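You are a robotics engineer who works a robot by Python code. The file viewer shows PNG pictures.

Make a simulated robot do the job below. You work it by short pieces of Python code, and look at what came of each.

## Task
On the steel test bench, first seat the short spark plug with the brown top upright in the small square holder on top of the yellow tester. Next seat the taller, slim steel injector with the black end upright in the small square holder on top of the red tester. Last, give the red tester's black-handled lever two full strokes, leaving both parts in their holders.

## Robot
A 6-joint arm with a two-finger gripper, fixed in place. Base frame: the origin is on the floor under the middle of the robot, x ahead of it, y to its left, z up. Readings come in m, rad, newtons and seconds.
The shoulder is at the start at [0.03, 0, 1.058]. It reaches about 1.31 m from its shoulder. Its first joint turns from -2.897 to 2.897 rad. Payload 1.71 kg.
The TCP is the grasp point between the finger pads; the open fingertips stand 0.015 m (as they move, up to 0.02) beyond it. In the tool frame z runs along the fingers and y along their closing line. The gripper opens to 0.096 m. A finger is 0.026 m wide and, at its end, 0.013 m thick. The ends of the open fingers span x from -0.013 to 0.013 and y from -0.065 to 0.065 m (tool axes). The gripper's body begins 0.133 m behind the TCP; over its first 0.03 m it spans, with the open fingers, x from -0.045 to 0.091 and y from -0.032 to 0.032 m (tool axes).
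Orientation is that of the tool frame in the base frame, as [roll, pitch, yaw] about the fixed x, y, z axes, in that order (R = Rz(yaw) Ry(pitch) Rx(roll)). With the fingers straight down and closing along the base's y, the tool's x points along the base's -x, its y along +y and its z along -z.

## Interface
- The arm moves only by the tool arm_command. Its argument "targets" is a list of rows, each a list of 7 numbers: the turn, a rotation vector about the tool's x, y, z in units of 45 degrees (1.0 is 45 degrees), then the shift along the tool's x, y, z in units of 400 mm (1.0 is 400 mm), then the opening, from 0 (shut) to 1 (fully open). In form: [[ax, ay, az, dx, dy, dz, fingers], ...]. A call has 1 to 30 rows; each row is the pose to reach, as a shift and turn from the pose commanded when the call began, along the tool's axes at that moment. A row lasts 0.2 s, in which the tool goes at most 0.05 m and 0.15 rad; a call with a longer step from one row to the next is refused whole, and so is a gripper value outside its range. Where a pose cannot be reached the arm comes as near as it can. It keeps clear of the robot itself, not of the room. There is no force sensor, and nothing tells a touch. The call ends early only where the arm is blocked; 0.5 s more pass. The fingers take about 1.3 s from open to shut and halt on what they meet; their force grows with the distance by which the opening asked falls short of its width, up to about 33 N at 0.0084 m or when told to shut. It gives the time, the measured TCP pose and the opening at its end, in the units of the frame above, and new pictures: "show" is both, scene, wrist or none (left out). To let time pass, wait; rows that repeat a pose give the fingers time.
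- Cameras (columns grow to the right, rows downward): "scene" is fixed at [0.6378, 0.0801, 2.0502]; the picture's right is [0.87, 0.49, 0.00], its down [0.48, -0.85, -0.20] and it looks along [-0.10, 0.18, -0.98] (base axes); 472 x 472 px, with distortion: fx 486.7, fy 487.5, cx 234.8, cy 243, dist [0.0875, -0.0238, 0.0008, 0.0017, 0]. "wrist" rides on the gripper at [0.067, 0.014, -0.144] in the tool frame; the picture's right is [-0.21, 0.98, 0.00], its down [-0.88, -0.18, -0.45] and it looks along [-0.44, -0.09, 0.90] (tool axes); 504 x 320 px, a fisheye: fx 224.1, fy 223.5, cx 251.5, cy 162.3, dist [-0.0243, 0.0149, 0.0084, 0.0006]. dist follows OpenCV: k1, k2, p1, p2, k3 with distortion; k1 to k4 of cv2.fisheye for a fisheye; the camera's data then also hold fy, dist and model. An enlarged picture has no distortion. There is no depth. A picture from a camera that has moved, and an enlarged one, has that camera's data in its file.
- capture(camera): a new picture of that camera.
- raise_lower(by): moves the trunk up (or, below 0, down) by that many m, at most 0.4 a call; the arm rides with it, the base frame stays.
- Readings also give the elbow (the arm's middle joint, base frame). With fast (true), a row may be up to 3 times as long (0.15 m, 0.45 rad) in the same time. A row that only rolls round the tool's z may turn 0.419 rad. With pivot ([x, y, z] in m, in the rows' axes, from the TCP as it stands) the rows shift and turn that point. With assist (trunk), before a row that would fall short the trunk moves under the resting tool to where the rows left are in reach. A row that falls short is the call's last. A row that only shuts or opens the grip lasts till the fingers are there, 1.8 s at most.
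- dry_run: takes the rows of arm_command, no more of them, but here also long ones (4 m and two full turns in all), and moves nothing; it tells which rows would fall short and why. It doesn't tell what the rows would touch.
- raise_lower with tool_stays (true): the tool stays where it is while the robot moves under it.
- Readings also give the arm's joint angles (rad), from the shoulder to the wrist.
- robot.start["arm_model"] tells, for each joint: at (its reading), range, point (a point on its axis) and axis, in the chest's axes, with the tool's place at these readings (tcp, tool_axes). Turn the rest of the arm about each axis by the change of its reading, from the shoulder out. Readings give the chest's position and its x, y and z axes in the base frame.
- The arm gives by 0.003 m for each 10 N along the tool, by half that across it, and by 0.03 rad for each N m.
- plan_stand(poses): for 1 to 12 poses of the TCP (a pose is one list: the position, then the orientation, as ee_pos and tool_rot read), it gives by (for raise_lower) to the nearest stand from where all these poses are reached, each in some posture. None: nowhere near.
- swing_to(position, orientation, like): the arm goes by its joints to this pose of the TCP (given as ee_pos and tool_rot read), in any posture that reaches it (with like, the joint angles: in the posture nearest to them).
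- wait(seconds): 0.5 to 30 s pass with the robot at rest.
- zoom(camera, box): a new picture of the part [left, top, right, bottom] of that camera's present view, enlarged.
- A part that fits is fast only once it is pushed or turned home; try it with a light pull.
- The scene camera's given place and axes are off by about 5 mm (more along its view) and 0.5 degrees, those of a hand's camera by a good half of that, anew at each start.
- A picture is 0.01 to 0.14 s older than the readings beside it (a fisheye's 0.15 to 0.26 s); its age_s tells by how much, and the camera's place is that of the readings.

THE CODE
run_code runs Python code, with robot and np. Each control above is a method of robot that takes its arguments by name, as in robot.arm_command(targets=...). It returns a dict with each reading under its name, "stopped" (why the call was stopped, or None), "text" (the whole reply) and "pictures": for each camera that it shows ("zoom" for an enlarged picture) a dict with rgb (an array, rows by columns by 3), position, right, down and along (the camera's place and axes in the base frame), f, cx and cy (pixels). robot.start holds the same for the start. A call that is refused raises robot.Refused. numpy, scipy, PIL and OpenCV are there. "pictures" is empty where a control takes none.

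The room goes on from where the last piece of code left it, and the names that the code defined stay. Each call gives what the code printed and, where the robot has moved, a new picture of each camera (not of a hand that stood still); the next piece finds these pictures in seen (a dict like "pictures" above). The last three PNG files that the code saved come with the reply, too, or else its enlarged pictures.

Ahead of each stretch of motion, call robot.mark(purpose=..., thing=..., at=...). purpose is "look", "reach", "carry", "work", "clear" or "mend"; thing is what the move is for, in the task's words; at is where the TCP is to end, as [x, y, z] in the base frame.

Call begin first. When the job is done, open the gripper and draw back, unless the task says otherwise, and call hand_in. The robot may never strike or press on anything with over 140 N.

Request:
begin()

```text
The code runs in /workdir/runs/start0.
time_s: 0.0
ee_pos: [0.4364, -0.1115, 1.3109]
tool_rot: [-3.142, -0.003, 3.141]
grip_width: 0.0962
joint angles: [0.283, -0.326, 0.0, 1.487, 0.003, 1.557, -0.281]
elbow: [-0.1238, 0.0432, 1.5319]
trunk travel left (down, up): [-0.225, 0.165]
chest position: [0.0159, 0.0003, 1.0572]
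chest axes: [[0.9999, 0.0, -0.0155], [0.0, 1.0, 0.0], [0.0155, 0.0, 0.9999]]
at 0 s; pictures: scene, wrist
```

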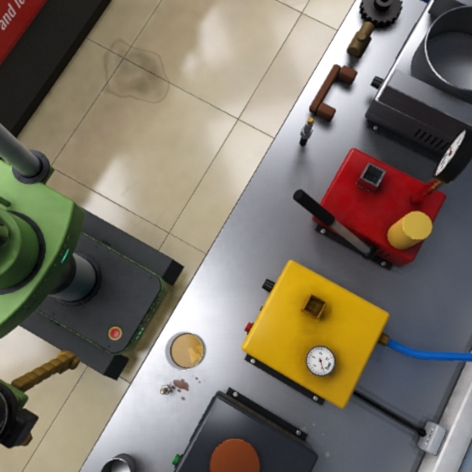

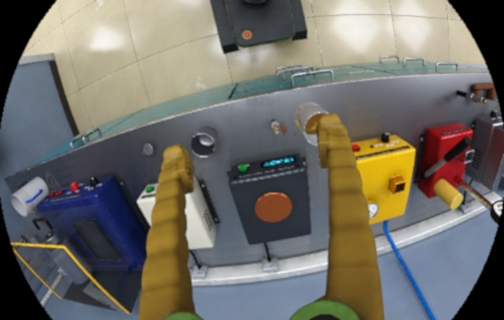

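```python
import pprint
s=robot.start
for k,v in s.items():
    if k not in('pictures',): print(k, v)
for c,p in s['pictures'].items():
    print(c,{k:(v if k!='rgb' else v.shape) for k,v in p.items()})
from PIL import Image
def save(p,name,scale=1):
    im=Image.fromarray(np.asarray(p['rgb']).astype('uint8'))
    if scale!=1: im=im.resize((int(im.width*scale),int(im.height*scale)),Image.LANCZOS)
    im.save(name)
z1=robot.zoom(camera='scene',box=[135,345,215,425])
z2=robot.zoom(camera='scene',box=[270,90,350,170])
z3=robot.zoom(camera='scene',box=[280,130,460,310])
for z in (z1,z2,z3):
    print({k:(v if k!='rgb' else v.shape) for k,v in z['pictures']['zoom'].items()})
```

```text
stopped None
text time_s: 0.0
ee_pos: [0.4364, -0.1115, 1.3109]
tool_rot: [-3.142, -0.003, 3.141]
grip_width: 0.0962
joint angles: [0.283, -0.326, 0.0, 1.487, 0.003, 1.557, -0.281]
elbow: [-0.1238, 0.0432, 1.5319]
trunk travel left (down, up): [-0.225, 0.165]
chest position: [0.0159, 0.0003, 1.0572]
chest axes: [[0.9999, 0.0, -0.0155], [0.0, 1.0, 0.0], [0.0155, 0.0, 0.9999]]
time_s 0.0
ee_pos [0.4364, -0.1115, 1.3109]
tool_rot [-3.142, -0.003, 3.141]
grip_width 0.0962
joint angles [0.283, -0.326, 0.0, 1.487, 0.003, 1.557, -0.281]
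elbow [-0.1238, 0.0432, 1.5319]
trunk travel left (down, up) [-0.225, 0.165]
chest position [0.0159, 0.0003, 1.0572]
chest axes [[0.9999, 0.0, -0.0155], [0.0, 1.0, 0.0], [0.0155, 0.0, 0.9999]]
arm_model {'at': [0.28187, -0.32707, 0.0, 1.48615, 0.00332, 1.55666, -0.28187], 'range': [[-2.86234, 2.86234], [-0.90757, 1.46608], [0.0, 0.0], [0.48869, 2.9147], [-2.86234, 2.86234], [-2.00713, 2.00713], [-3.00197, 3.00197]], 'point': [[0.0163, 0.0, -0.1774], [0.0136, 0.0, 0.0006], [-0.0348, 0.0134, 0.1417], [-0.1478, 0.0446, 0.4709], [0.2926, -0.0831, 0.5167], [0.3886, -0.111, 0.5182], [0.3905, -0.111, 0.4532]], 'axis': [[0.0155, 0.0, -0.9999], [0.0, 0.0, 0.0], [0.0, 0.0, 0.0], [0.0, 0.0, 0.0], [0.9604, -0.2782, 0.0149], [0.2781, 0.9605, 0.0077], [0.0299, -0.0007, -0.9996]], 'slides': [False, False, False, False, False, False, False], 'tcp': [0.3961, -0.1111, 0.2663], 'tool_axes': [[-0.9996, 0.0001, -0.0299], [0.0001, 1.0, -0.0007], [0.0299, -0.0007, -0.9996]]}
scene {'position': array([0.6378, 0.0801, 2.0502]), 'right': array([0.8727, 0.4883, 0.    ]), 'down': array([ 0.4781, -0.8543, -0.2042]), 'along': array([-0.0997,  0.1782, -0.9789]), 'f': 486.7, 'cx': 234.8, 'cy': 243.0, 'fy': 487.5, 'dist': array([ 0.0875, -0.0238,  0.0008,  0.0017,  0.    ]), 'model': 'radial', 'age_s': 0.075, 'rgb': (472, 472, 3)}
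wrist {'position': array([ 0.3702, -0.0972,  1.4547]), 'right': array([ 0.2061,  0.9785, -0.0011]), 'down': array([ 0.877 , -0.1842,  0.4438]), 'along': array([ 0.434 , -0.0924, -0.8962]), 'f': 224.1, 'cx': 251.5, 'cy': 162.3, 'fy': 223.5, 'dist': array([-0.0243,  0.0149,  0.0084,  0.0006]), 'model': 'fisheye', 'age_s': 0.188, 'rgb': (320, 504, 3)}
{'position': array([0.6378, 0.0801, 2.0502]), 'right': array([0.8727, 0.4883, 0.    ]), 'down': array([ 0.4781, -0.8543, -0.2042]), 'along': array([-0.0997,  0.1782, -0.9789]), 'f': 2889.0, 'cx': 588.7, 'cy': -597.0, 'age_s': 0.075, 'rgb': (472, 472, 3)}
{'position': array([0.6378, 0.0801, 2.0502]), 'right': array([0.8727, 0.4883, 0.    ]), 'down': array([ 0.4781, -0.8543, -0.2042]), 'along': array([-0.0997,  0.1782, -0.9789]), 'f': 2892.0, 'cx': -207.1, 'cy': 901.2, 'age_s': 0.075, 'rgb': (472, 472, 3)}
{'position': array([0.6378, 0.0801, 2.0502]), 'right': array([0.8727, 0.4883, 0.    ]), 'down': array([ 0.4781, -0.8543, -0.2042]), 'along': array([-0.0997,  0.1782, -0.9789]), 'f': 1283.7, 'cx': -114.7, 'cy': 296.0, 'age_s': 0.075, 'rgb': (472, 472, 3)}
at 0 s; pictures: 002_zoom.png, 003_zoom.png, 004_zoom.png
```

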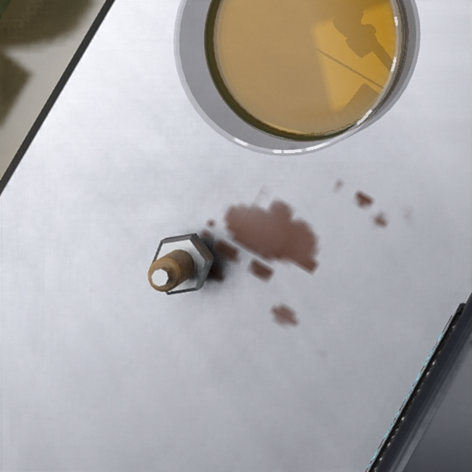

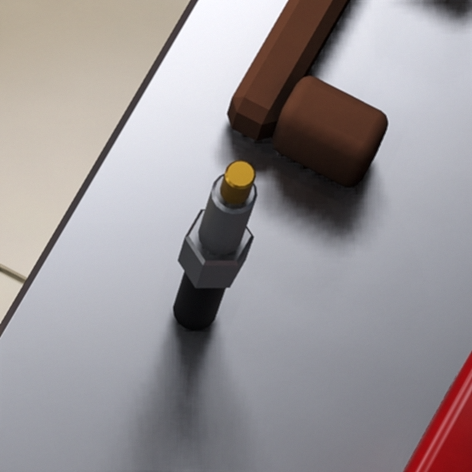

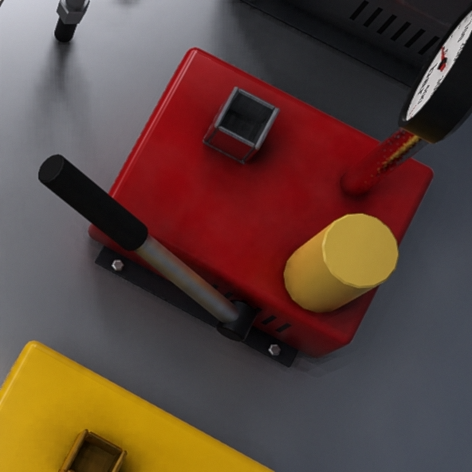

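```python
Z={}
Z['plug_s']=z1['pictures']['zoom'];Z['inj_s']=z2['pictures']['zoom'];Z['red_s']=z3['pictures']['zoom']
Z['yh_s']=robot.zoom(camera='scene',box=[275,267,355,347])['pictures']['zoom']
Z['rh_s']=robot.zoom(camera='scene',box=[332,137,412,217])['pictures']['zoom']
Z['lev_s']=robot.zoom(camera='scene',box=[285,175,400,290])['pictures']['zoom']
```

```text
at 0 s; pictures: 005_zoom.png, 006_zoom.png, 007_zoom.png
```

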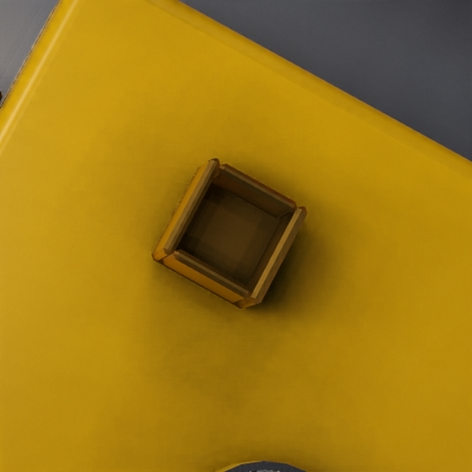

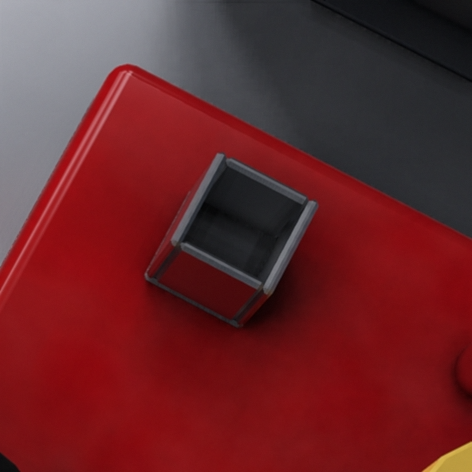

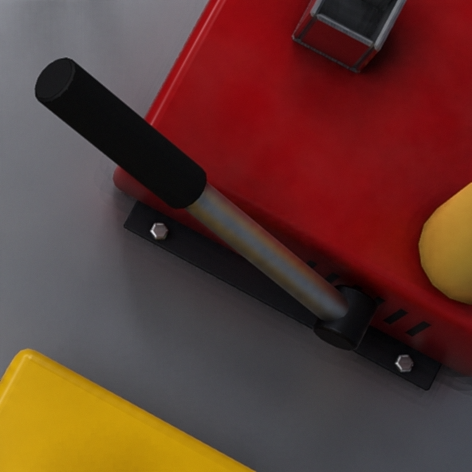

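```python
Z['plug_w']=robot.zoom(camera='wrist',box=[250,98,310,158])['pictures']['zoom']
Z['yel_w']=robot.zoom(camera='wrist',box=[345,125,445,225])['pictures']['zoom']
Z['red_w']=robot.zoom(camera='wrist',box=[400,80,504,215])['pictures']['zoom']
for k in ('plug_w','yel_w','red_w'):
    print({a:(v if a!='rgb' else v.shape) for a,v in Z[k].items()})
```

```text
{'position': array([ 0.3702, -0.0972,  1.4547]), 'right': array([ 0.2061,  0.9785, -0.0011]), 'down': array([ 0.877 , -0.1842,  0.4438]), 'along': array([ 0.434 , -0.0924, -0.8962]), 'f': 1766.2, 'cx': 14.1, 'cy': 537.4, 'age_s': 0.188, 'rgb': (504, 504, 3)}
{'position': array([ 0.3702, -0.0972,  1.4547]), 'right': array([ 0.2061,  0.9785, -0.0011]), 'down': array([ 0.877 , -0.1842,  0.4438]), 'along': array([ 0.434 , -0.0924, -0.8962]), 'f': 643.3, 'cx': -286.8, 'cy': 197.8, 'age_s': 0.188, 'rgb': (504, 504, 3)}
{'position': array([ 0.3702, -0.0972,  1.4547]), 'right': array([ 0.2061,  0.9785, -0.0011]), 'down': array([ 0.877 , -0.1842,  0.4438]), 'along': array([ 0.434 , -0.0924, -0.8962]), 'f': 117.5, 'cx': 251.8, 'cy': 251.8, 'age_s': 0.188, 'rgb': (504, 504, 3)}
at 0 s; pictures: 008_zoom.png, 009_zoom.png, 010_zoom.png
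```

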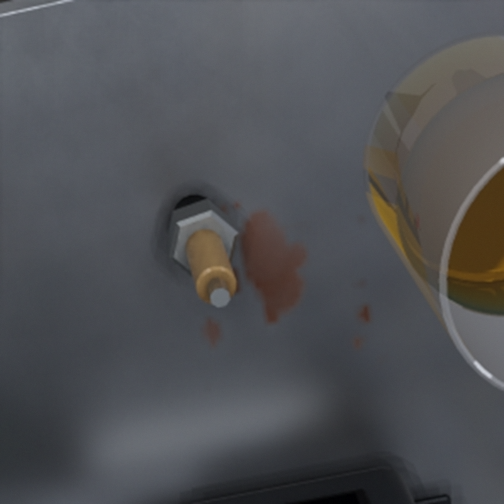

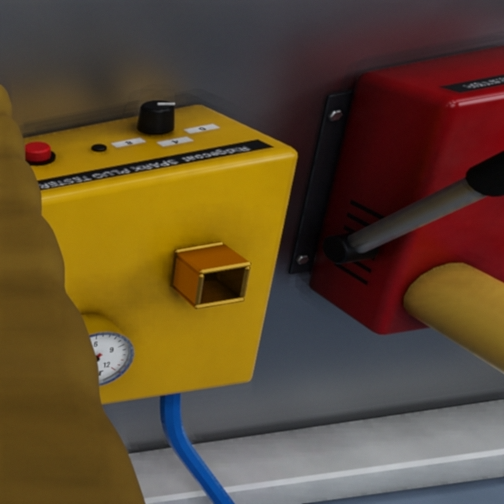

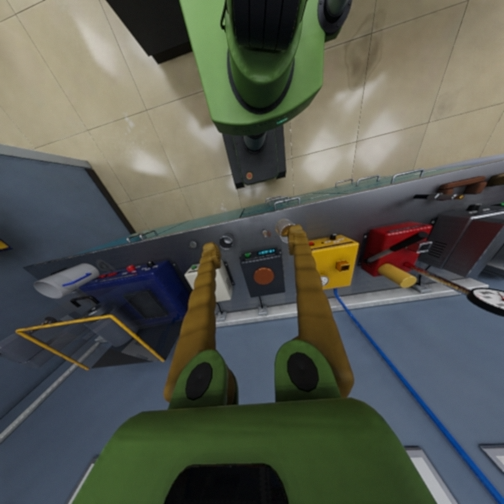

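```python
import cv2
def ray(p,u,v):
    m=p.get('model')
    fy=p.get('fy',p['f'])
    K=np.array([[p['f'],0,p['cx']],[0,fy,p['cy']],[0,0,1.]])
    pt=np.array([[[u,v]]],float)
    if m=='fisheye': x,y=cv2.fisheye.undistortPoints(pt,K,np.array(p['dist'],float))[0,0]
    elif m=='radial': x,y=cv2.undistortPoints(pt,K,np.array(p['dist'],float))[0,0]
    else: x,y=(u-p['cx'])/p['f'],(v-p['cy'])/fy
    d=x*np.array(p['right'])+y*np.array(p['down'])+np.array(p['along'])
    return np.array(p['position'],float),d/np.linalg.norm(d)
def proj(p,P):
    P=np.array(P,float)-np.array(p['position'])
    R=np.array([p['right'],p['down'],p['along']]).T
    c=np.linalg.solve(R,P)
    m=p.get('model');fy=p.get('fy',p['f'])
    K=np.array([[p['f'],0,p['cx']],[0,fy,p['cy']],[0,0,1.]])
    if m=='fisheye': return cv2.fisheye.projectPoints(c.reshape(1,1,3),np.zeros(3),np.zeros(3),K,np.array(p['dist'],float))[0][0,0]
    if m=='radial': return cv2.projectPoints(c.reshape(1,1,3),np.zeros(3),np.zeros(3),K,np.array(p['dist'],float))[0][0,0]
    return np.array([p['cx']+p['f']*c[0]/c[2],p['cy']+fy*c[1]/c[2]])
def tri(*obs):
    A=np.zeros((3,3));b=np.zeros(3);rs=[]
    for p,u,v in obs:
        o,d=ray(p,u,v);M=np.eye(3)-np.outer(d,d);A+=M;b+=M@o;rs.append((o,d))
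    X=np.linalg.solve(A,b)
    res=[np.linalg.norm(np.cross(X-o,d)) for o,d in rs]
    return np.round(X,4),np.round(res,4)
def onz(p,u,v,z):
    o,d=ray(p,u,v);return np.round(o+d*(z-o[2])/d[2],4)
print('plug top',tri((Z['plug_s'],160,277),(Z['plug_w'],220,297)))
print('yh corners')
for a,b in [((215,160),(248,263)),((305,209),(243,300)),((254,303),(196,306)),((158,255),(202,271))]:
    print(tri((Z['yh_s'],*a),(Z['yel_w'],*b)))
Z['lev_w']=robot.zoom(camera='wrist',box=[415,125,485,195])['pictures']['zoom']
Z['inj_w']=robot.zoom(camera='wrist',box=[448,78,488,118])['pictures']['zoom']
Z['yh_w']=robot.zoom(camera='wrist',box=[382,168,412,198])['pictures']['zoom']
for k in ('lev_w','inj_w','yh_w'):
    print({a:(v if a!='rgb' else v.shape) for a,v in Z[k].items()})
```

```text
plug top (array([ 0.5475, -0.0765,  0.9586]), array([0.0039, 0.0039]))
yh corners
(array([0.7235, 0.2534, 1.0247]), array([0.0048, 0.0048]))
(array([0.759 , 0.2538, 1.0256]), array([0.0052, 0.0052]))
(array([0.7579, 0.2166, 1.0257]), array([0.0061, 0.0061]))
(array([0.7203, 0.2142, 1.0299]), array([0.006, 0.006]))
{'position': array([ 0.3702, -0.0972,  1.4547]), 'right': array([ 0.2061,  0.9785, -0.0011]), 'down': array([ 0.877 , -0.1842,  0.4438]), 'along': array([ 0.434 , -0.0924, -0.8962]), 'f': 612.3, 'cx': -554.0, 'cy': 262.6, 'age_s': 0.188, 'rgb': (504, 504, 3)}
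{'position': array([ 0.3702, -0.0972,  1.4547]), 'right': array([ 0.2061,  0.9785, -0.0011]), 'down': array([ 0.877 , -0.1842,  0.4438]), 'along': array([ 0.434 , -0.0924, -0.8962]), 'f': 765.6, 'cx': -948.1, 'cy': 618.6, 'age_s': 0.188, 'rgb': (504, 504, 3)}
{'position': array([ 0.3702, -0.0972,  1.4547]), 'right': array([ 0.2061,  0.9785, -0.0011]), 'down': array([ 0.877 , -0.1842,  0.4438]), 'along': array([ 0.434 , -0.0924, -0.8962]), 'f': 1880.2, 'cx': -1209.2, 'cy': 38.3, 'age_s': 0.188, 'rgb': (504, 504, 3)}
at 0 s; pictures: 011_zoom.png, 012_zoom.png, 013_zoom.png
```

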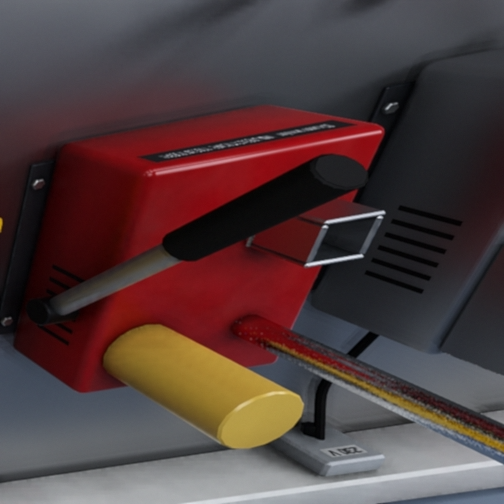

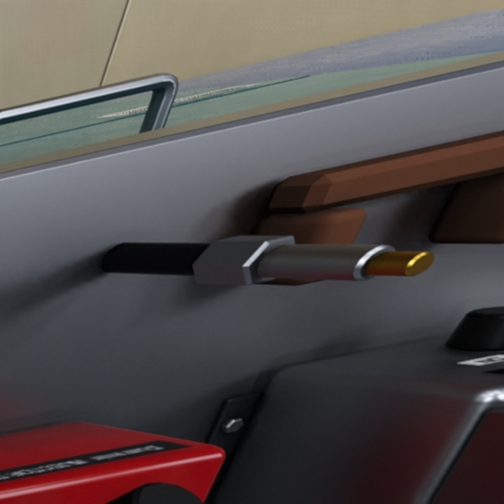

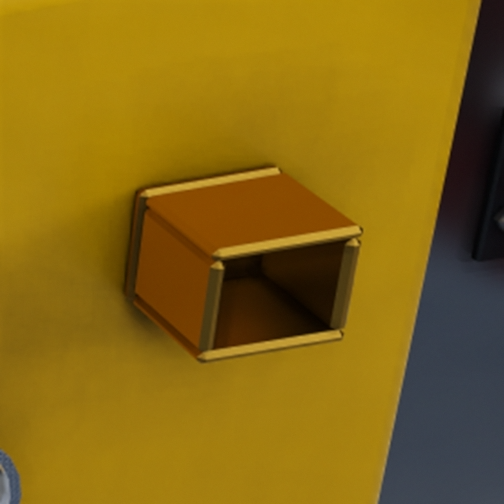

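```python
from PIL import ImageDraw
def grid(p,name,box=None,scale=2,step=20,pts=None):
    im=Image.fromarray(np.asarray(p['rgb']).astype('uint8'))
    if box is None: box=(0,0,im.width,im.height)
    im=im.crop(box).resize((int((box[2]-box[0])*scale),int((box[3]-box[1])*scale)),Image.BICUBIC)
    d=ImageDraw.Draw(im)
    if step:
        for x in range((box[0]//step+1)*step,box[2],step):
            X=(x+0.5-box[0])*scale; d.line([X,0,X,8],fill=(0,255,0)); d.text((X-8,10),str(x),fill=(0,255,0))
            for y in range((box[1]//step+1)*step,box[3],step):
                Y=(y+0.5-box[1])*scale; d.point([X,Y],fill=(0,255,0)); d.point([X+1,Y],fill=(0,255,0))
        for y in range((box[1]//step+1)*step,box[3],step):
            Y=(y+0.5-box[1])*scale; d.line([0,Y,8,Y],fill=(0,255,0)); d.text((10,Y-5),str(y),fill=(0,255,0))
    for q in (pts or []):
        X=(q[0]+0.5-box[0])*scale;Y=(q[1]+0.5-box[1])*scale
        d.ellipse([X-2,Y-2,X+2,Y+2],outline=(255,0,255))
    im.save(name)
pairs={
 'plug_top':[('plug_s',160,277),('plug_w',220,297)],
 'yh_mp':[('yh_s',215,161),('yh_w',359,231)],
 'yh_pp':[('yh_s',303,209),('yh_w',341,335)],
 'yh_pm':[('yh_s',255,301),('yh_w',203,357)],
 'yh_mm':[('yh_s',165,252),('yh_w',216,253)],
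 'rh_mp':[('rh_s',220,156),('lev_w',384,213)],
 'rh_pp':[('rh_s',315,204),('lev_w',362,256)],
 'rh_pm':[('rh_s',267,292),('lev_w',306,264)],
 'rh_mm':[('rh_s',175,243),('lev_w',327,222)],
 'rhb_mm':[('rh_s',147,276),('lev_w',268,201)],
 'rhb_pm':[('rh_s',239,324),('lev_w',248,244)],
 'inj_top':[('inj_s',239,174),('inj_w',420,263)],
 'lev_end':[('lev_s',55,79),('lev_w',339,171)],
 'bolt1':[('lev_s',158,231),('lev_w',38,184)],
 'bolt2':[('lev_s',404,363),('lev_w',7,322)],
 'ycyl':[('red_s',360,249),('lev_w',262,419)],
 'hub':[('lev_s',335,333),('lev_w',37,311)],
}
for k,o in pairs.items():
    print(k,tri(*[(Z[a],u,v) for a,u,v in o]))
grid(Z['plug_s'],'a.png',(120,200,250,330),6,10)
grid(Z['plug_w'],'b.png',(140,180,270,320),6,10)
grid(Z['inj_s'],'c.png',(140,140,300,340),4,10)
```

```text
plug_top (array([ 0.5475, -0.0765,  0.9586]), array([0.0039, 0.0039]))
yh_mp (array([0.7233, 0.2531, 1.0265]), array([0.0052, 0.0052]))
yh_pp (array([0.7582, 0.2536, 1.0261]), array([0.0055, 0.0055]))
yh_pm (array([0.7581, 0.217 , 1.0262]), array([0.0057, 0.0057]))
yh_mm (array([0.7227, 0.2163, 1.0266]), array([0.0054, 0.0054]))
rh_mp (array([0.7004, 0.5806, 1.0061]), array([0.0061, 0.0061]))
rh_pp (array([0.7402, 0.5822, 1.0046]), array([0.0068, 0.0068]))
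rh_pm (array([0.7398, 0.5422, 1.0035]), array([0.0068, 0.0068]))
rh_mm (array([0.7008, 0.5417, 1.0049]), array([0.0064, 0.0064]))
rhb_mm (array([0.6992, 0.5424, 0.9643]), array([0.0072, 0.0072]))
rhb_pm (array([0.7403, 0.5426, 0.9629]), array([0.0066, 0.0066]))
inj_top (array([0.5364, 0.612 , 1.0022]), array([0.0055, 0.0055]))
lev_end (array([0.5992, 0.4085, 1.0941]), array([0.0047, 0.0047]))
bolt1 (array([0.6891, 0.4292, 0.8775]), array([0.0057, 0.0057]))
bolt2 (array([0.8531, 0.4298, 0.8768]), array([0.0062, 0.0062]))
ycyl (array([0.8424, 0.482 , 1.061 ]), array([0.0066, 0.0066]))
hub (array([0.8025, 0.4103, 0.928 ]), array([0.0052, 0.0052]))
at 0 s; pictures: a.png, b.png, c.png
```

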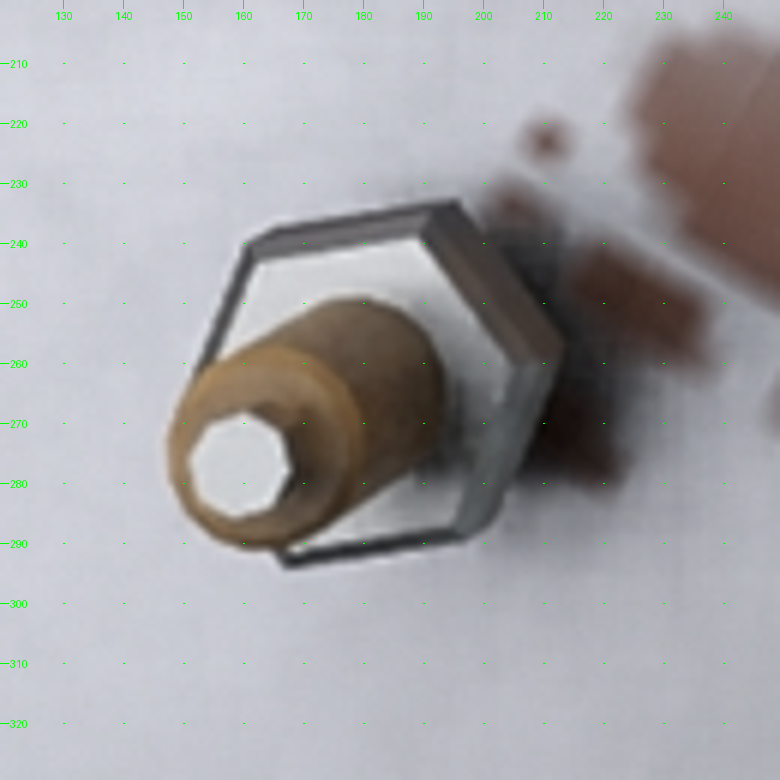

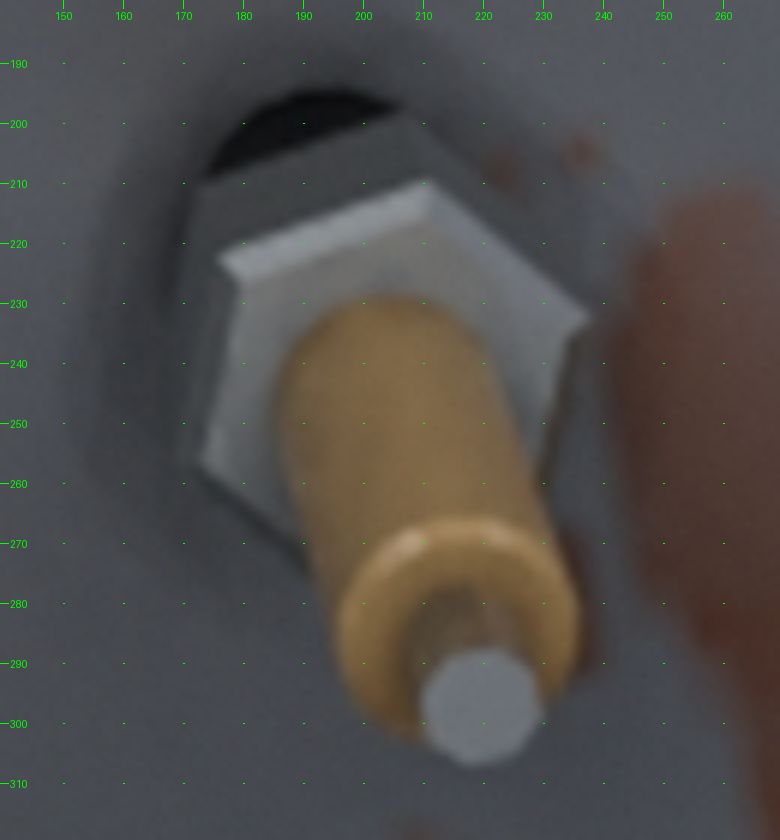

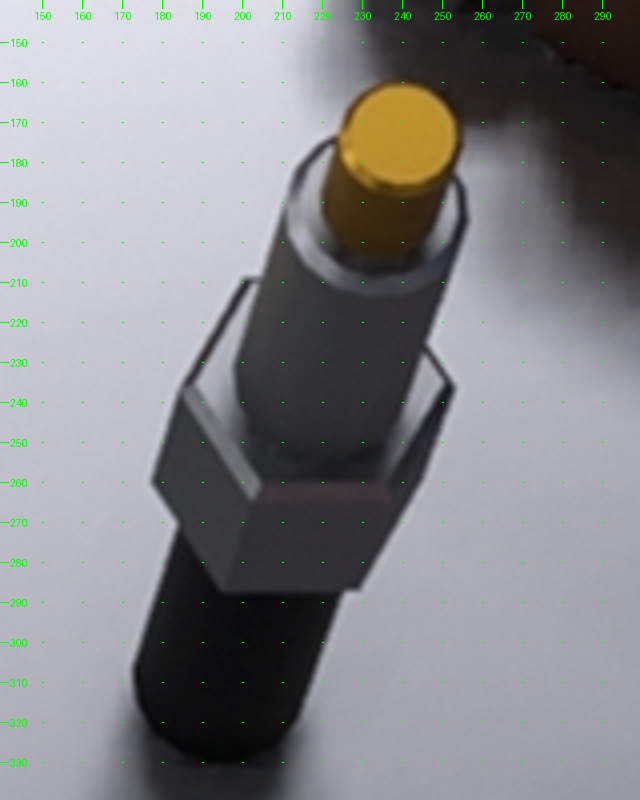

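```python
from scipy.spatial.transform import Rotation as Ro
from scipy.optimize import least_squares
def Rcam(p):
    R=np.array([p['right'],p['down'],p['along']],float).T
    U,_,Vt=np.linalg.svd(R);return U@Vt
def is_scene(p): return abs(p['position'][2]-2.0502)<1e-3
CAL=np.zeros(12)
def cor(p,cal=None):
    cal=CAL if cal is None else cal
    c=cal[:6] if is_scene(p) else cal[6:12]
    R=Rcam(p);q=dict(p)
    q['position']=np.array(p['position'])+R@c[:3]
    R2=R@Ro.from_rotvec(c[3:]).as_matrix()
    q['right'],q['down'],q['along']=R2.T
    return q
def BA(pairs,cons=(),verbose=True,extra=None):
    names=list(pairs);X0=[]
    for k in names:
        X0.append(tri(*[(Z[o[0]],o[1],o[2]) for o in pairs[k]])[0])
    sig=np.array([.004,.004,.008]+[np.radians(.4)]*3+[.0025]*3+[np.radians(.25)]*3)
    def f(x):
        cal=x[:12]*sig;P=dict(zip(names,x[12:].reshape(-1,3)))
        C={}
        r=list(x[:12])
        for k in names:
            for o in pairs[k]:
                if o[0] not in C: C[o[0]]=cor(Z[o[0]],cal)
                sg=o[3] if len(o)>3 else 1.5
                r+=list((proj(C[o[0]],P[k])-np.array(o[1:3]))/sg)
        for a,b,ax,sg in cons:
            for i in ax: r.append((P[a][i]-P[b][i])/sg)
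        if extra: r+=list(extra(cal,P))
        return np.array(r)
    x0=np.concatenate([np.zeros(12),np.array(X0).ravel()])
    so=least_squares(f,x0,x_scale=np.concatenate([np.ones(12),np.full(len(x0)-12,.002)]),loss='soft_l1',f_scale=2)
    cal=so.x[:12]*sig;P=dict(zip(names,so.x[12:].reshape(-1,3)))
    cov=np.linalg.inv(so.jac.T@so.jac);sd=np.sqrt(np.diag(cov))
    if verbose:
        print('cost',so.cost,'scene',np.round(cal[:3]*1e3,1),np.round(np.degrees(cal[3:6]),2),'wrist',np.round(cal[6:9]*1e3,1),np.round(np.degrees(cal[9:]),2))
        for i,k in enumerate(names):
            print(k,np.round(P[k],4),'sd',np.round(sd[12+3*i:15+3*i]*1e3,1),[np.round(np.linalg.norm(proj(cor(Z[o[0]],cal),P[k])-np.array(o[1:3])),1) for o in pairs[k]])
    return cal,P
pairs['plug_top']=[('plug_s',159.3,276.8),('plug_w',219.6,297.3)]
pairs['inj_top']=[('inj_s',239.3,173),('inj_w',420,263)]
pairs['plug_sh']=[('plug_s',163.5,274.3),('plug_w',216,284.5)]
cons=[('yh_mp','yh_pp',[2],.0005),('yh_mp','yh_pm',[2],.0005),('yh_mp','yh_mm',[2],.0005),('rh_mp','rh_pp',[2],.0005),('rh_mp','rh_pm',[2],.0005),('rh_mp','rh_mm',[2],.0005),('bolt1','bolt2',[2],.0003),('rhb_mm','rh_mm',[0,1],.0007),('rhb_pm','rh_pm',[0,1],.0007),('plug_top','plug_sh',[0,1],.0003)]
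CAL,P=BA(pairs,cons)
def zon_axis(p,u,v,xy):
    o,d=ray(cor(p),u,v);t=np.dot(np.array(xy)-o[:2],d[:2])/np.dot(d[:2],d[:2]);X=o+t*d
    return round(X[2],4),round(np.linalg.norm(X[:2]-xy),4)
xy=P['plug_top'][:2]
for n,uv in [('sh',(216,284.5)),('ins base',(203.5,247)),('base',(194,214))]: print(n,zon_axis(Z['plug_w'],*uv,xy))
xy=P['inj_top'][:2]
for n,uv in [('sh',(233.5,192)),('hex top',(220,235)),('hex bot',(211,260)),('base',(194,310))]: print(n,zon_axis(Z['inj_s'],*uv,xy))
print('yh base',zon_axis(Z['yh_w'],140,191,P['yh_mm'][:2]),zon_axis(Z['yh_w'],278,170,P['yh_mp'][:2]))
```

```text
cost 7.610175251539057 scene [-0.1 -3.1  3. ] [ 0.15 -0.04 -0.44] wrist [-0.9  0.7  0.3] [-0.05 -0.1   0.21]
plug_top [ 0.5477 -0.0747  0.9567] sd [ 4.2  3.2 10.5] [np.float64(0.4), np.float64(0.4)]
yh_mp [0.7231 0.2555 1.0259] sd [5.4 5.3 7.5] [np.float64(0.5), np.float64(0.4)]
yh_pp [0.7578 0.2559 1.0258] sd [5.7 5.3 7.5] [np.float64(0.3), np.float64(0.2)]
yh_pm [0.7578 0.2194 1.0258] sd [5.7 4.9 7.5] [np.float64(0.9), np.float64(0.7)]
yh_mm [0.7225 0.2188 1.0259] sd [5.3 4.9 7.5] [np.float64(0.6), np.float64(0.4)]
rh_mp [0.6993 0.5832 1.0057] sd [5.6 9.3 8.3] [np.float64(0.4), np.float64(1.3)]
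rh_pp [0.7391 0.5837 1.0057] sd [6.  9.4 8.3] [np.float64(0.4), np.float64(0.6)]
rh_pm [0.7388 0.5434 1.0055] sd [5.9 8.9 8.3] [np.float64(0.5), np.float64(1.4)]
rh_mm [0.6995 0.5435 1.0057] sd [5.5 8.8 8.3] [np.float64(1.1), np.float64(0.3)]
rhb_mm [0.6989 0.5435 0.9661] sd [5.6 8.8 8.8] [np.float64(0.6), np.float64(2.7)]
rhb_pm [0.739  0.5437 0.9648] sd [6.  8.9 8.9] [np.float64(0.9), np.float64(0.8)]
inj_top [0.5353 0.6142 1.0026] sd [4.5 9.3 8. ] [np.float64(0.8), np.float64(0.9)]
lev_end [0.5986 0.4106 1.0941] sd [4.2 6.6 6.4] [np.float64(0.6), np.float64(0.6)]
bolt1 [0.6885 0.4319 0.8769] sd [ 5.7  7.9 10.4] [np.float64(0.2), np.float64(0.3)]
bolt2 [0.8521 0.4326 0.8769] sd [ 7.5  8.1 10.4] [np.float64(0.5), np.float64(0.8)]
ycyl [0.8412 0.4839 1.0617] sd [6.9 8.2 7.7] [np.float64(0.0), np.float64(0.0)]
hub [0.8014 0.4134 0.9273] sd [6.7 7.7 9.8] [np.float64(1.2), np.float64(2.0)]
plug_sh [ 0.5477 -0.0747  0.9451] sd [ 4.2  3.2 10.7] [np.float64(0.1), np.float64(0.1)]
sh (np.float64(0.945), np.float64(0.0))
ins base (np.float64(0.9069), np.float64(0.0001))
base (np.float64(0.8696), np.float64(0.0002))
sh (np.float64(0.9866), np.float64(0.0001))
hex top (np.float64(0.9474), np.float64(0.0003))
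hex bot (np.float64(0.9232), np.float64(0.0001))
base (np.float64(0.8718), np.float64(0.0))
yh base (np.float64(0.9938), np.float64(0.0002)) (np.float64(0.9945), np.float64(0.0005))
at 0 s; pictures: none, as the robot has not moved
```

```python
def R_of(rpy): return Ro.from_euler('xyz',rpy).as_matrix()
def rpy_of(R): return Ro.from_matrix(R).as_euler('xyz')
RD=np.diag([-1.,1,-1])
def Rz(a): return Ro.from_euler('z',a,degrees=True).as_matrix()
def Ry(a): return Ro.from_euler('y',a,degrees=True).as_matrix()
def Rx(a): return Ro.from_euler('x',a,degrees=True).as_matrix()
CMD={'p':np.array(s['ee_pos'],float),'R':R_of(s['tool_rot']),'g':1.0}
LAST=[s]
def rows_of(poses):
    rows=[]
    for p,R,g in poses:
        rv=Ro.from_matrix(CMD['R'].T@R).as_rotvec()/(np.pi/4)
        d=CMD['R'].T@(np.array(p)-CMD['p'])/0.4
        rows.append([float(x) for x in list(rv)+list(d)+[np.clip(g,0,1)]])
    return rows
def path(wps,R1=None,g1=None,vmax=0.04,wmax=0.12,n=None,rwin=(0,1),gwin=(0,1),rnd=0.04):
    """smooth path from the commanded pose through wps (corners rounded), eased in and out"""
    pts=[CMD['p']]+[np.array(w,float) for w in wps]
    dense=[pts[0]]
    for i in range(1,len(pts)-1):
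        a,b,c=pts[i-1],pts[i],pts[i+1]
        r1=min(rnd,np.linalg.norm(b-a)/2);r2=min(rnd,np.linalg.norm(c-b)/2)
        A=b+(a-b)/np.linalg.norm(a-b)*r1;C=b+(c-b)/np.linalg.norm(c-b)*r2
        for t in np.linspace(0,1,20): dense.append((1-t)**2*A+2*t*(1-t)*b+t*t*C)
    dense.append(pts[-1]);dense=np.array(dense)
    L=np.concatenate([[0],np.cumsum(np.linalg.norm(np.diff(dense,axis=0),axis=1))])
    R1=CMD['R'] if R1 is None else R1;g1=CMD['g'] if g1 is None else g1
    rv=Ro.from_matrix(CMD['R'].T@R1).as_rotvec()
    def prof(n):
        t=(np.arange(n)+.5)/n;k=min(0.5,2.5/n)
        v=np.minimum(1,np.minimum(t,1-t)/k);return np.cumsum(v)/v.sum()
    if n is None:
        n=2
        while True:
            u=prof(n);m=np.max(np.diff(np.concatenate([[0],u])))
            if m*L[-1]<=vmax and m*np.linalg.norm(rv)/(rwin[1]-rwin[0])<=wmax: break
            n+=1
    out=[]
    for u in prof(n):
        p=np.array([np.interp(u*L[-1],L,dense[:,i]) for i in range(3)])
        ur=np.clip((u-rwin[0])/(rwin[1]-rwin[0]),0,1);ug=np.clip((u-gwin[0])/(gwin[1]-gwin[0]),0,1)
        out.append((p,CMD['R']@Ro.from_rotvec(rv*ur).as_matrix(),CMD['g']+(g1-CMD['g'])*ug))
    return out
def go(poses,show=None,**kw):
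    a=dict(targets=rows_of(poses),**kw)
    if show: a['show']=show
    r=robot.arm_command(**a)
    CMD['p'],CMD['R'],CMD['g']=np.array(poses[-1][0],float),poses[-1][1],poses[-1][2]
    LAST[0]=r
    e=np.array(r['ee_pos'])-CMD['p'];er=Ro.from_matrix(R_of(r['tool_rot'])@CMD['R'].T).as_rotvec()
    print('t',r['time_s'],'pos',r['ee_pos'],'err mm',np.round(e*1e3,1),'rot err deg',np.round(np.degrees(er),2),'grip',r['grip_width'],'stopped',r['stopped'],'q',r['joint angles'])
    return r
def dry(poses):
    r=robot.dry_run(targets=rows_of(poses));print(r['text']);return r
d=list(rpy_of(RD))
print(robot.plan_stand(poses=[[0.548,-0.075,0.93]+d,[0.74,0.237,1.05]+d,[0.535,0.614,0.97]+d,[0.72,0.563,1.06]+d,[0.62,0.41,1.08]+d,[0.55,0.41,0.93]+d])['text'])
dry([(np.array(p),RD,0.5) for p in [[0.548,-0.075,1.0],[0.548,-0.075,0.93],[0.548,-0.075,1.1],[0.74,0.237,1.12],[0.74,0.237,1.05],[0.535,0.614,1.2],[0.535,0.614,0.97],[0.72,0.563,1.15],[0.72,0.563,1.06],[0.62,0.41,1.15],[0.55,0.41,0.93]]])
```

```text
by: 0.1
every row is in reach
at 0 s; pictures: scene, wrist
```

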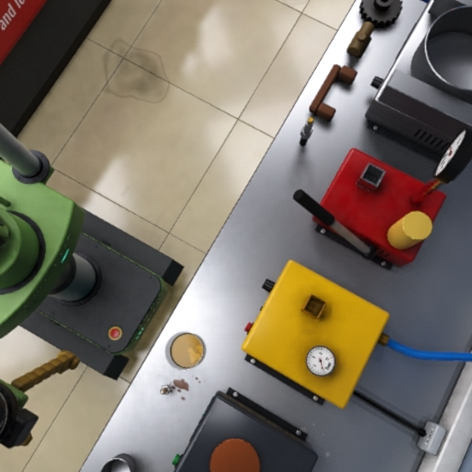

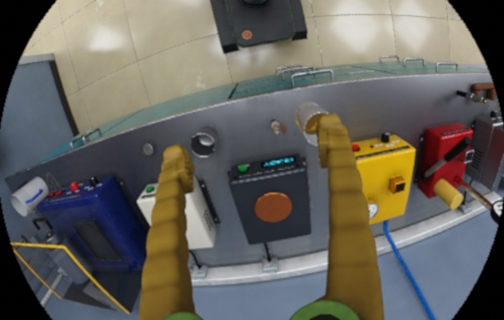

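```python
robot.mark(purpose='reach',thing='spark plug with the brown top',at=[0.548,-0.075,0.933])
r=go(path([[0.548,-0.075,1.07],[0.548,-0.075,1.0]],R1=RD,g1=0.45,rnd=0.07))
w=robot.capture(camera='wrist')['pictures']['wrist'];Z['w2']=w
print(proj(cor(w),P['plug_top']),proj(cor(w),[0.5477,-0.0747,0.871]),proj(cor(w),P['yh_mm']))
c=proj(cor(w),[0.5477,-0.0747,0.93])
Z['plug_w2']=robot.zoom(camera='wrist',box=[int(c[0]-50),int(c[1]-45),int(c[0]+50),int(c[1]+55)])['pictures']['zoom']
```

```text
t 3.4 pos [0.5476, -0.0748, 0.9993] err mm [-0.4  0.2 -0.7] rot err deg [ 0.02  0.06 -0.03] grip 0.0442 stopped None q [0.148, 0.103, 0.0, 2.264, 0.002, 1.555, -0.148]
[252.60720091 135.86054811] [252.25816574 112.78844421] [482.6762327  237.05832941]
at 3 s; pictures: scene, wrist, 019_zoom.png
```

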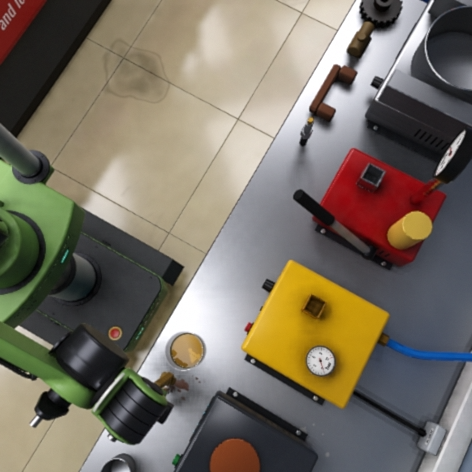

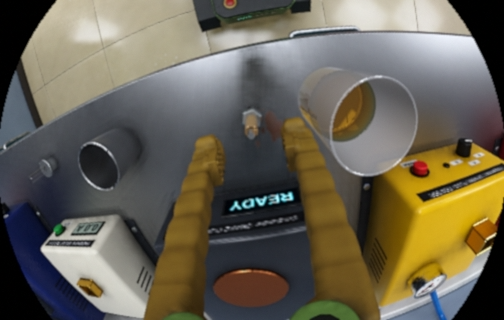

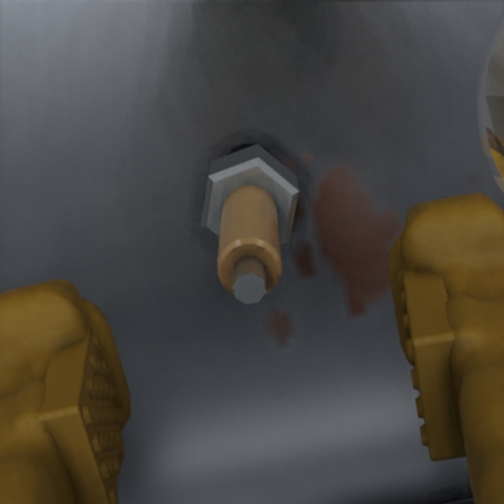

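```python
Z['yh_w2']=robot.zoom(camera='wrist',box=[462,215,502,255])['pictures']['zoom']
print({a:(v if a!='rgb' else v.shape) for a,v in Z['yh_w2'].items()})
grid(Z['plug_w2'],'a.png',(190,130,400,350),4,10,[proj(cor(Z['plug_w2']),P[k]) for k in('plug_top','plug_sh')])
grid(Z['yh_w2'],'b.png',None,1.6,20,[proj(cor(Z['yh_w2']),P[k]) for k in('yh_mm','yh_mp','yh_pm','yh_pp')])
grid(Z['plug_w'],'c.png',(180,180,400,380),4,10)
```

```text
{'position': array([ 0.4816, -0.0607,  1.1428]), 'right': array([2.061e-01, 9.785e-01, 4.000e-04]), 'down': array([ 0.876 , -0.1847,  0.4456]), 'along': array([ 0.4361, -0.0915, -0.8953]), 'f': 281.7, 'cx': -100.4, 'cy': -100.4, 'age_s': 0.164, 'rgb': (504, 504, 3)}
at 3 s; pictures: a.png, b.png, c.png
```

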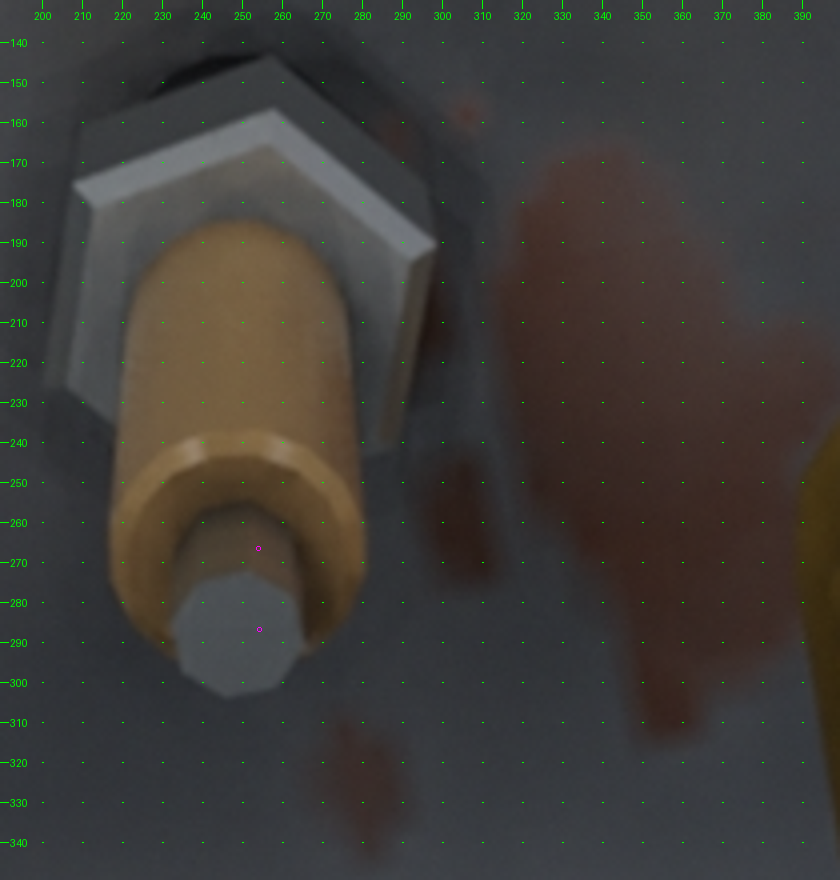

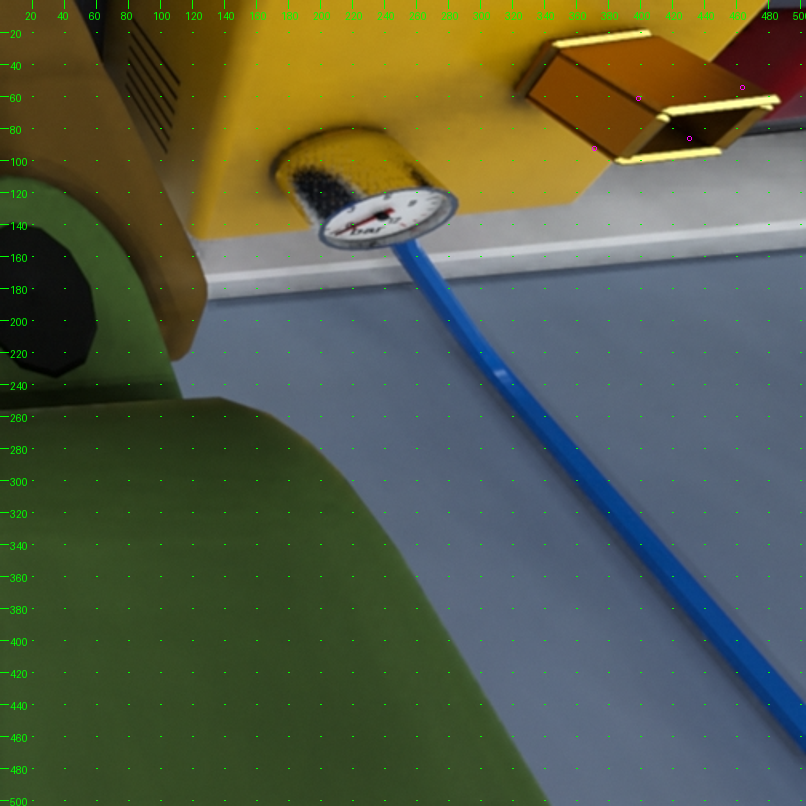

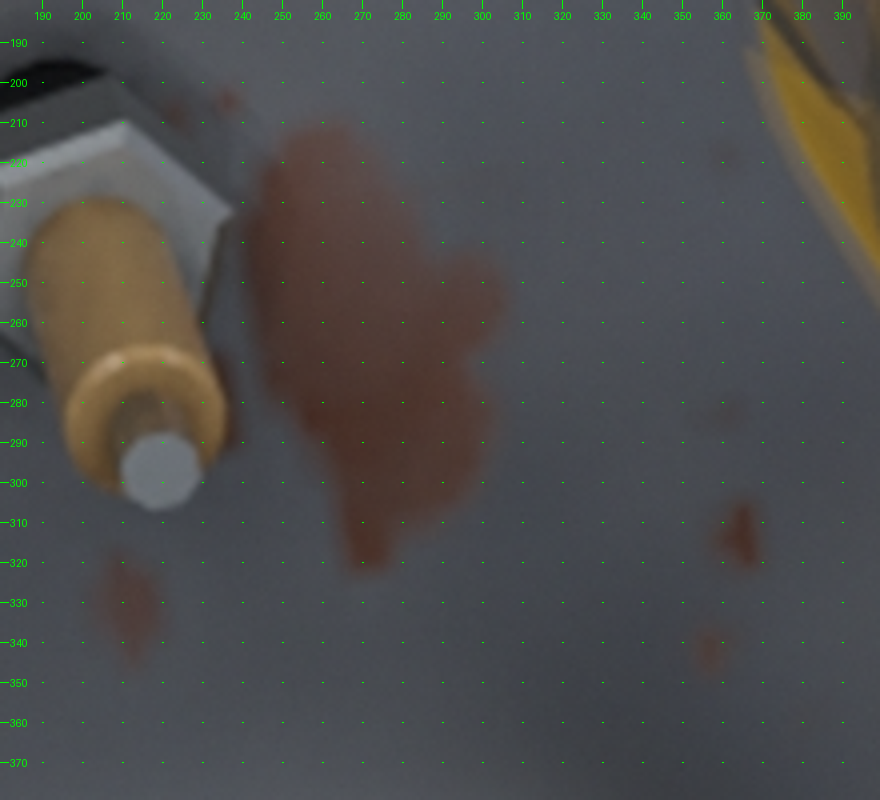

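```python
pairs['plug_top'].append(('plug_w2',248.8,288))
pairs['plug_sh'].append(('plug_w2',249,267))
pairs['spot1']=[('plug_s',210.3,223),('plug_w',236.3,204.5),('plug_w2',306,158)]
pairs['spot2']=[('plug_s',285,315,2),('plug_w',212,330,2),('plug_w2',280,326,3)]
pairs['hexv']=[('plug_s',161,240.5),('plug_w',210.5,209.7),('plug_w2',257.8,157)]
for k,uv in dict(yh_mm=(415,68),yh_mp=(484,61.5),yh_pm=(386,100.5),yh_pp=(449,94)).items(): pairs[k].append(('yh_w2',*uv,2))
cons.append(('spot1','spot2',[2],.0002))
CAL,P=BA(pairs,cons)
# finger check: where do the tool's points fall in the wrist picture
tp=np.array(r['ee_pos']);Rt=R_of(r['tool_rot'])
Z['fing2']=robot.zoom(camera='wrist',box=[185,90,325,230])['pictures']['zoom']
pts=[proj(cor(Z['fing2']),tp+Rt@np.array([x,y*r['grip_width']/2,z])) for x in(-.011,.011) for y in(-1,1) for z in(-0.018,0,0.018)]
grid(Z['fing2'],'a.png',None,1.8,20,pts)
```

```text
cost 9.413954373885709 scene [-2.  -1.7 11.7] [ 0.16 -0.23 -0.39] wrist [-0.1  1.4 -0.2] [-0.06 -0.02  0.19]
plug_top [ 0.5442 -0.074   0.9691] sd [2.6 2.3 3.5] [np.float64(0.4), np.float64(0.5), np.float64(0.2)]
yh_mp [0.7166 0.2501 1.0355] sd [2.7 2.4 2.5] [np.float64(0.6), np.float64(0.6), np.float64(0.4)]
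yh_pp [0.7506 0.2504 1.0355] sd [2.7 2.4 2.6] [np.float64(0.4), np.float64(0.5), np.float64(0.8)]
yh_pm [0.7506 0.2146 1.0354] sd [2.6 2.4 2.6] [np.float64(0.8), np.float64(0.7), np.float64(0.1)]
yh_mm [0.716  0.214  1.0354] sd [2.6 2.4 2.6] [np.float64(0.4), np.float64(0.4), np.float64(0.9)]
rh_mp [0.6931 0.5713 1.0161] sd [3.4 3.3 2.9] [np.float64(0.4), np.float64(1.2)]
rh_pp [0.7321 0.5718 1.0161] sd [3.5 3.3 3. ] [np.float64(0.5), np.float64(0.8)]
rh_pm [0.7318 0.5323 1.0159] sd [3.4 3.2 2.9] [np.float64(0.5), np.float64(1.5)]
rh_mm [0.6933 0.5324 1.0161] sd [3.3 3.2 2.9] [np.float64(1.2), np.float64(0.3)]
rhb_mm [0.6927 0.5324 0.9772] sd [3.3 3.2 3.2] [np.float64(0.7), np.float64(2.7)]
rhb_pm [0.7319 0.5326 0.9759] sd [3.4 3.2 3.2] [np.float64(0.8), np.float64(0.8)]
inj_top [0.5322 0.6021 1.0126] sd [3.4 3.7 3.2] [np.float64(0.9), np.float64(1.0)]
lev_end [0.5946 0.4026 1.102 ] sd [2.9 2.9 2.9] [np.float64(0.7), np.float64(0.7)]
bolt1 [0.6822 0.4226 0.8902] sd [3.2 3.  3.4] [np.float64(0.3), np.float64(0.5)]
bolt2 [0.8424 0.4232 0.8902] sd [3.5 3.1 3.4] [np.float64(0.4), np.float64(0.7)]
ycyl [0.8323 0.4741 1.0709] sd [3.5 3.3 3.1] [np.float64(0.2), np.float64(0.2)]
hub [0.793  0.4046 0.9394] sd [3.3 3.1 3.7] [np.float64(1.2), np.float64(1.9)]
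plug_sh [ 0.5442 -0.0739  0.9578] sd [2.6 2.3 3.6] [np.float64(0.2), np.float64(0.2), np.float64(0.2)]
spot1 [ 0.544  -0.0595  0.8842] sd [2.7 2.3 4. ] [np.float64(0.5), np.float64(0.2), np.float64(0.4)]
spot2 [ 0.586  -0.0744  0.8842] sd [2.8 2.4 4. ] [np.float64(0.8), np.float64(1.2), np.float64(0.7)]
hexv [ 0.5337 -0.0698  0.9181] sd [2.6 2.3 4.2] [np.float64(0.2), np.float64(0.1), np.float64(0.2)]
at 3 s; pictures: a.png
```

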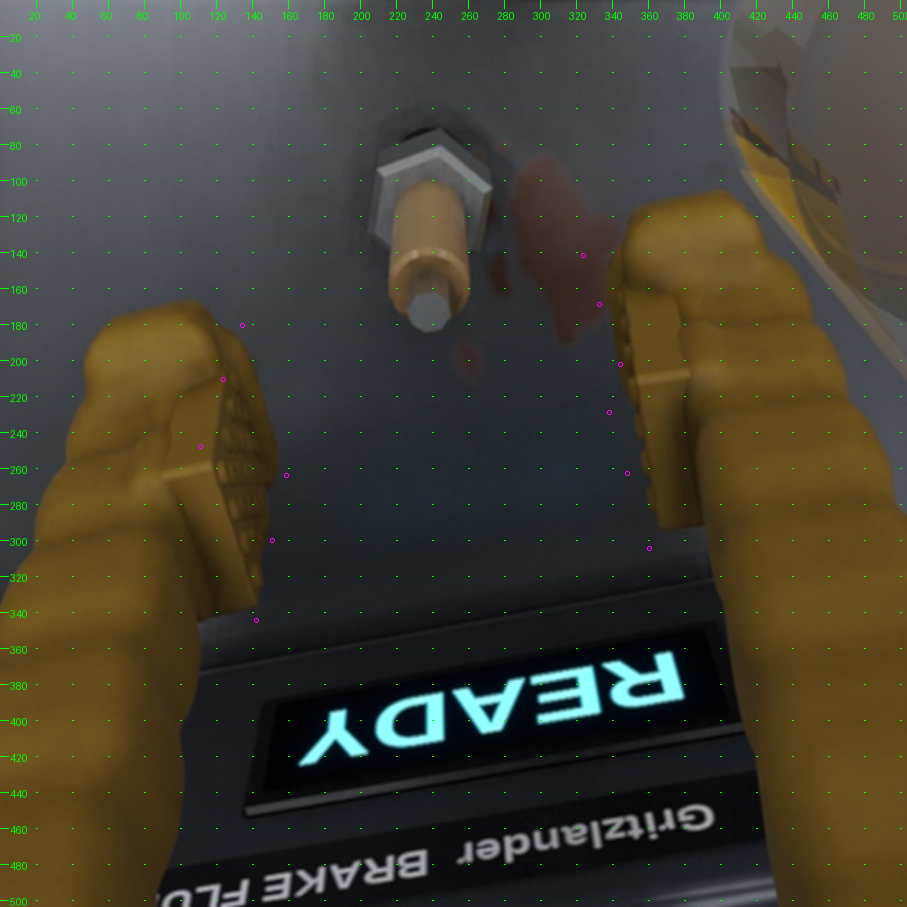

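```python
Z['fL']=robot.zoom(camera='wrist',box=[195,140,245,190])['pictures']['zoom']
Z['fR']=robot.zoom(camera='wrist',box=[265,130,315,180])['pictures']['zoom']
grid(Z['fL'],'a.png',None,1.6,20);grid(Z['fR'],'b.png',None,1.6,20)
```

```text
at 3 s; pictures: a.png, b.png
```

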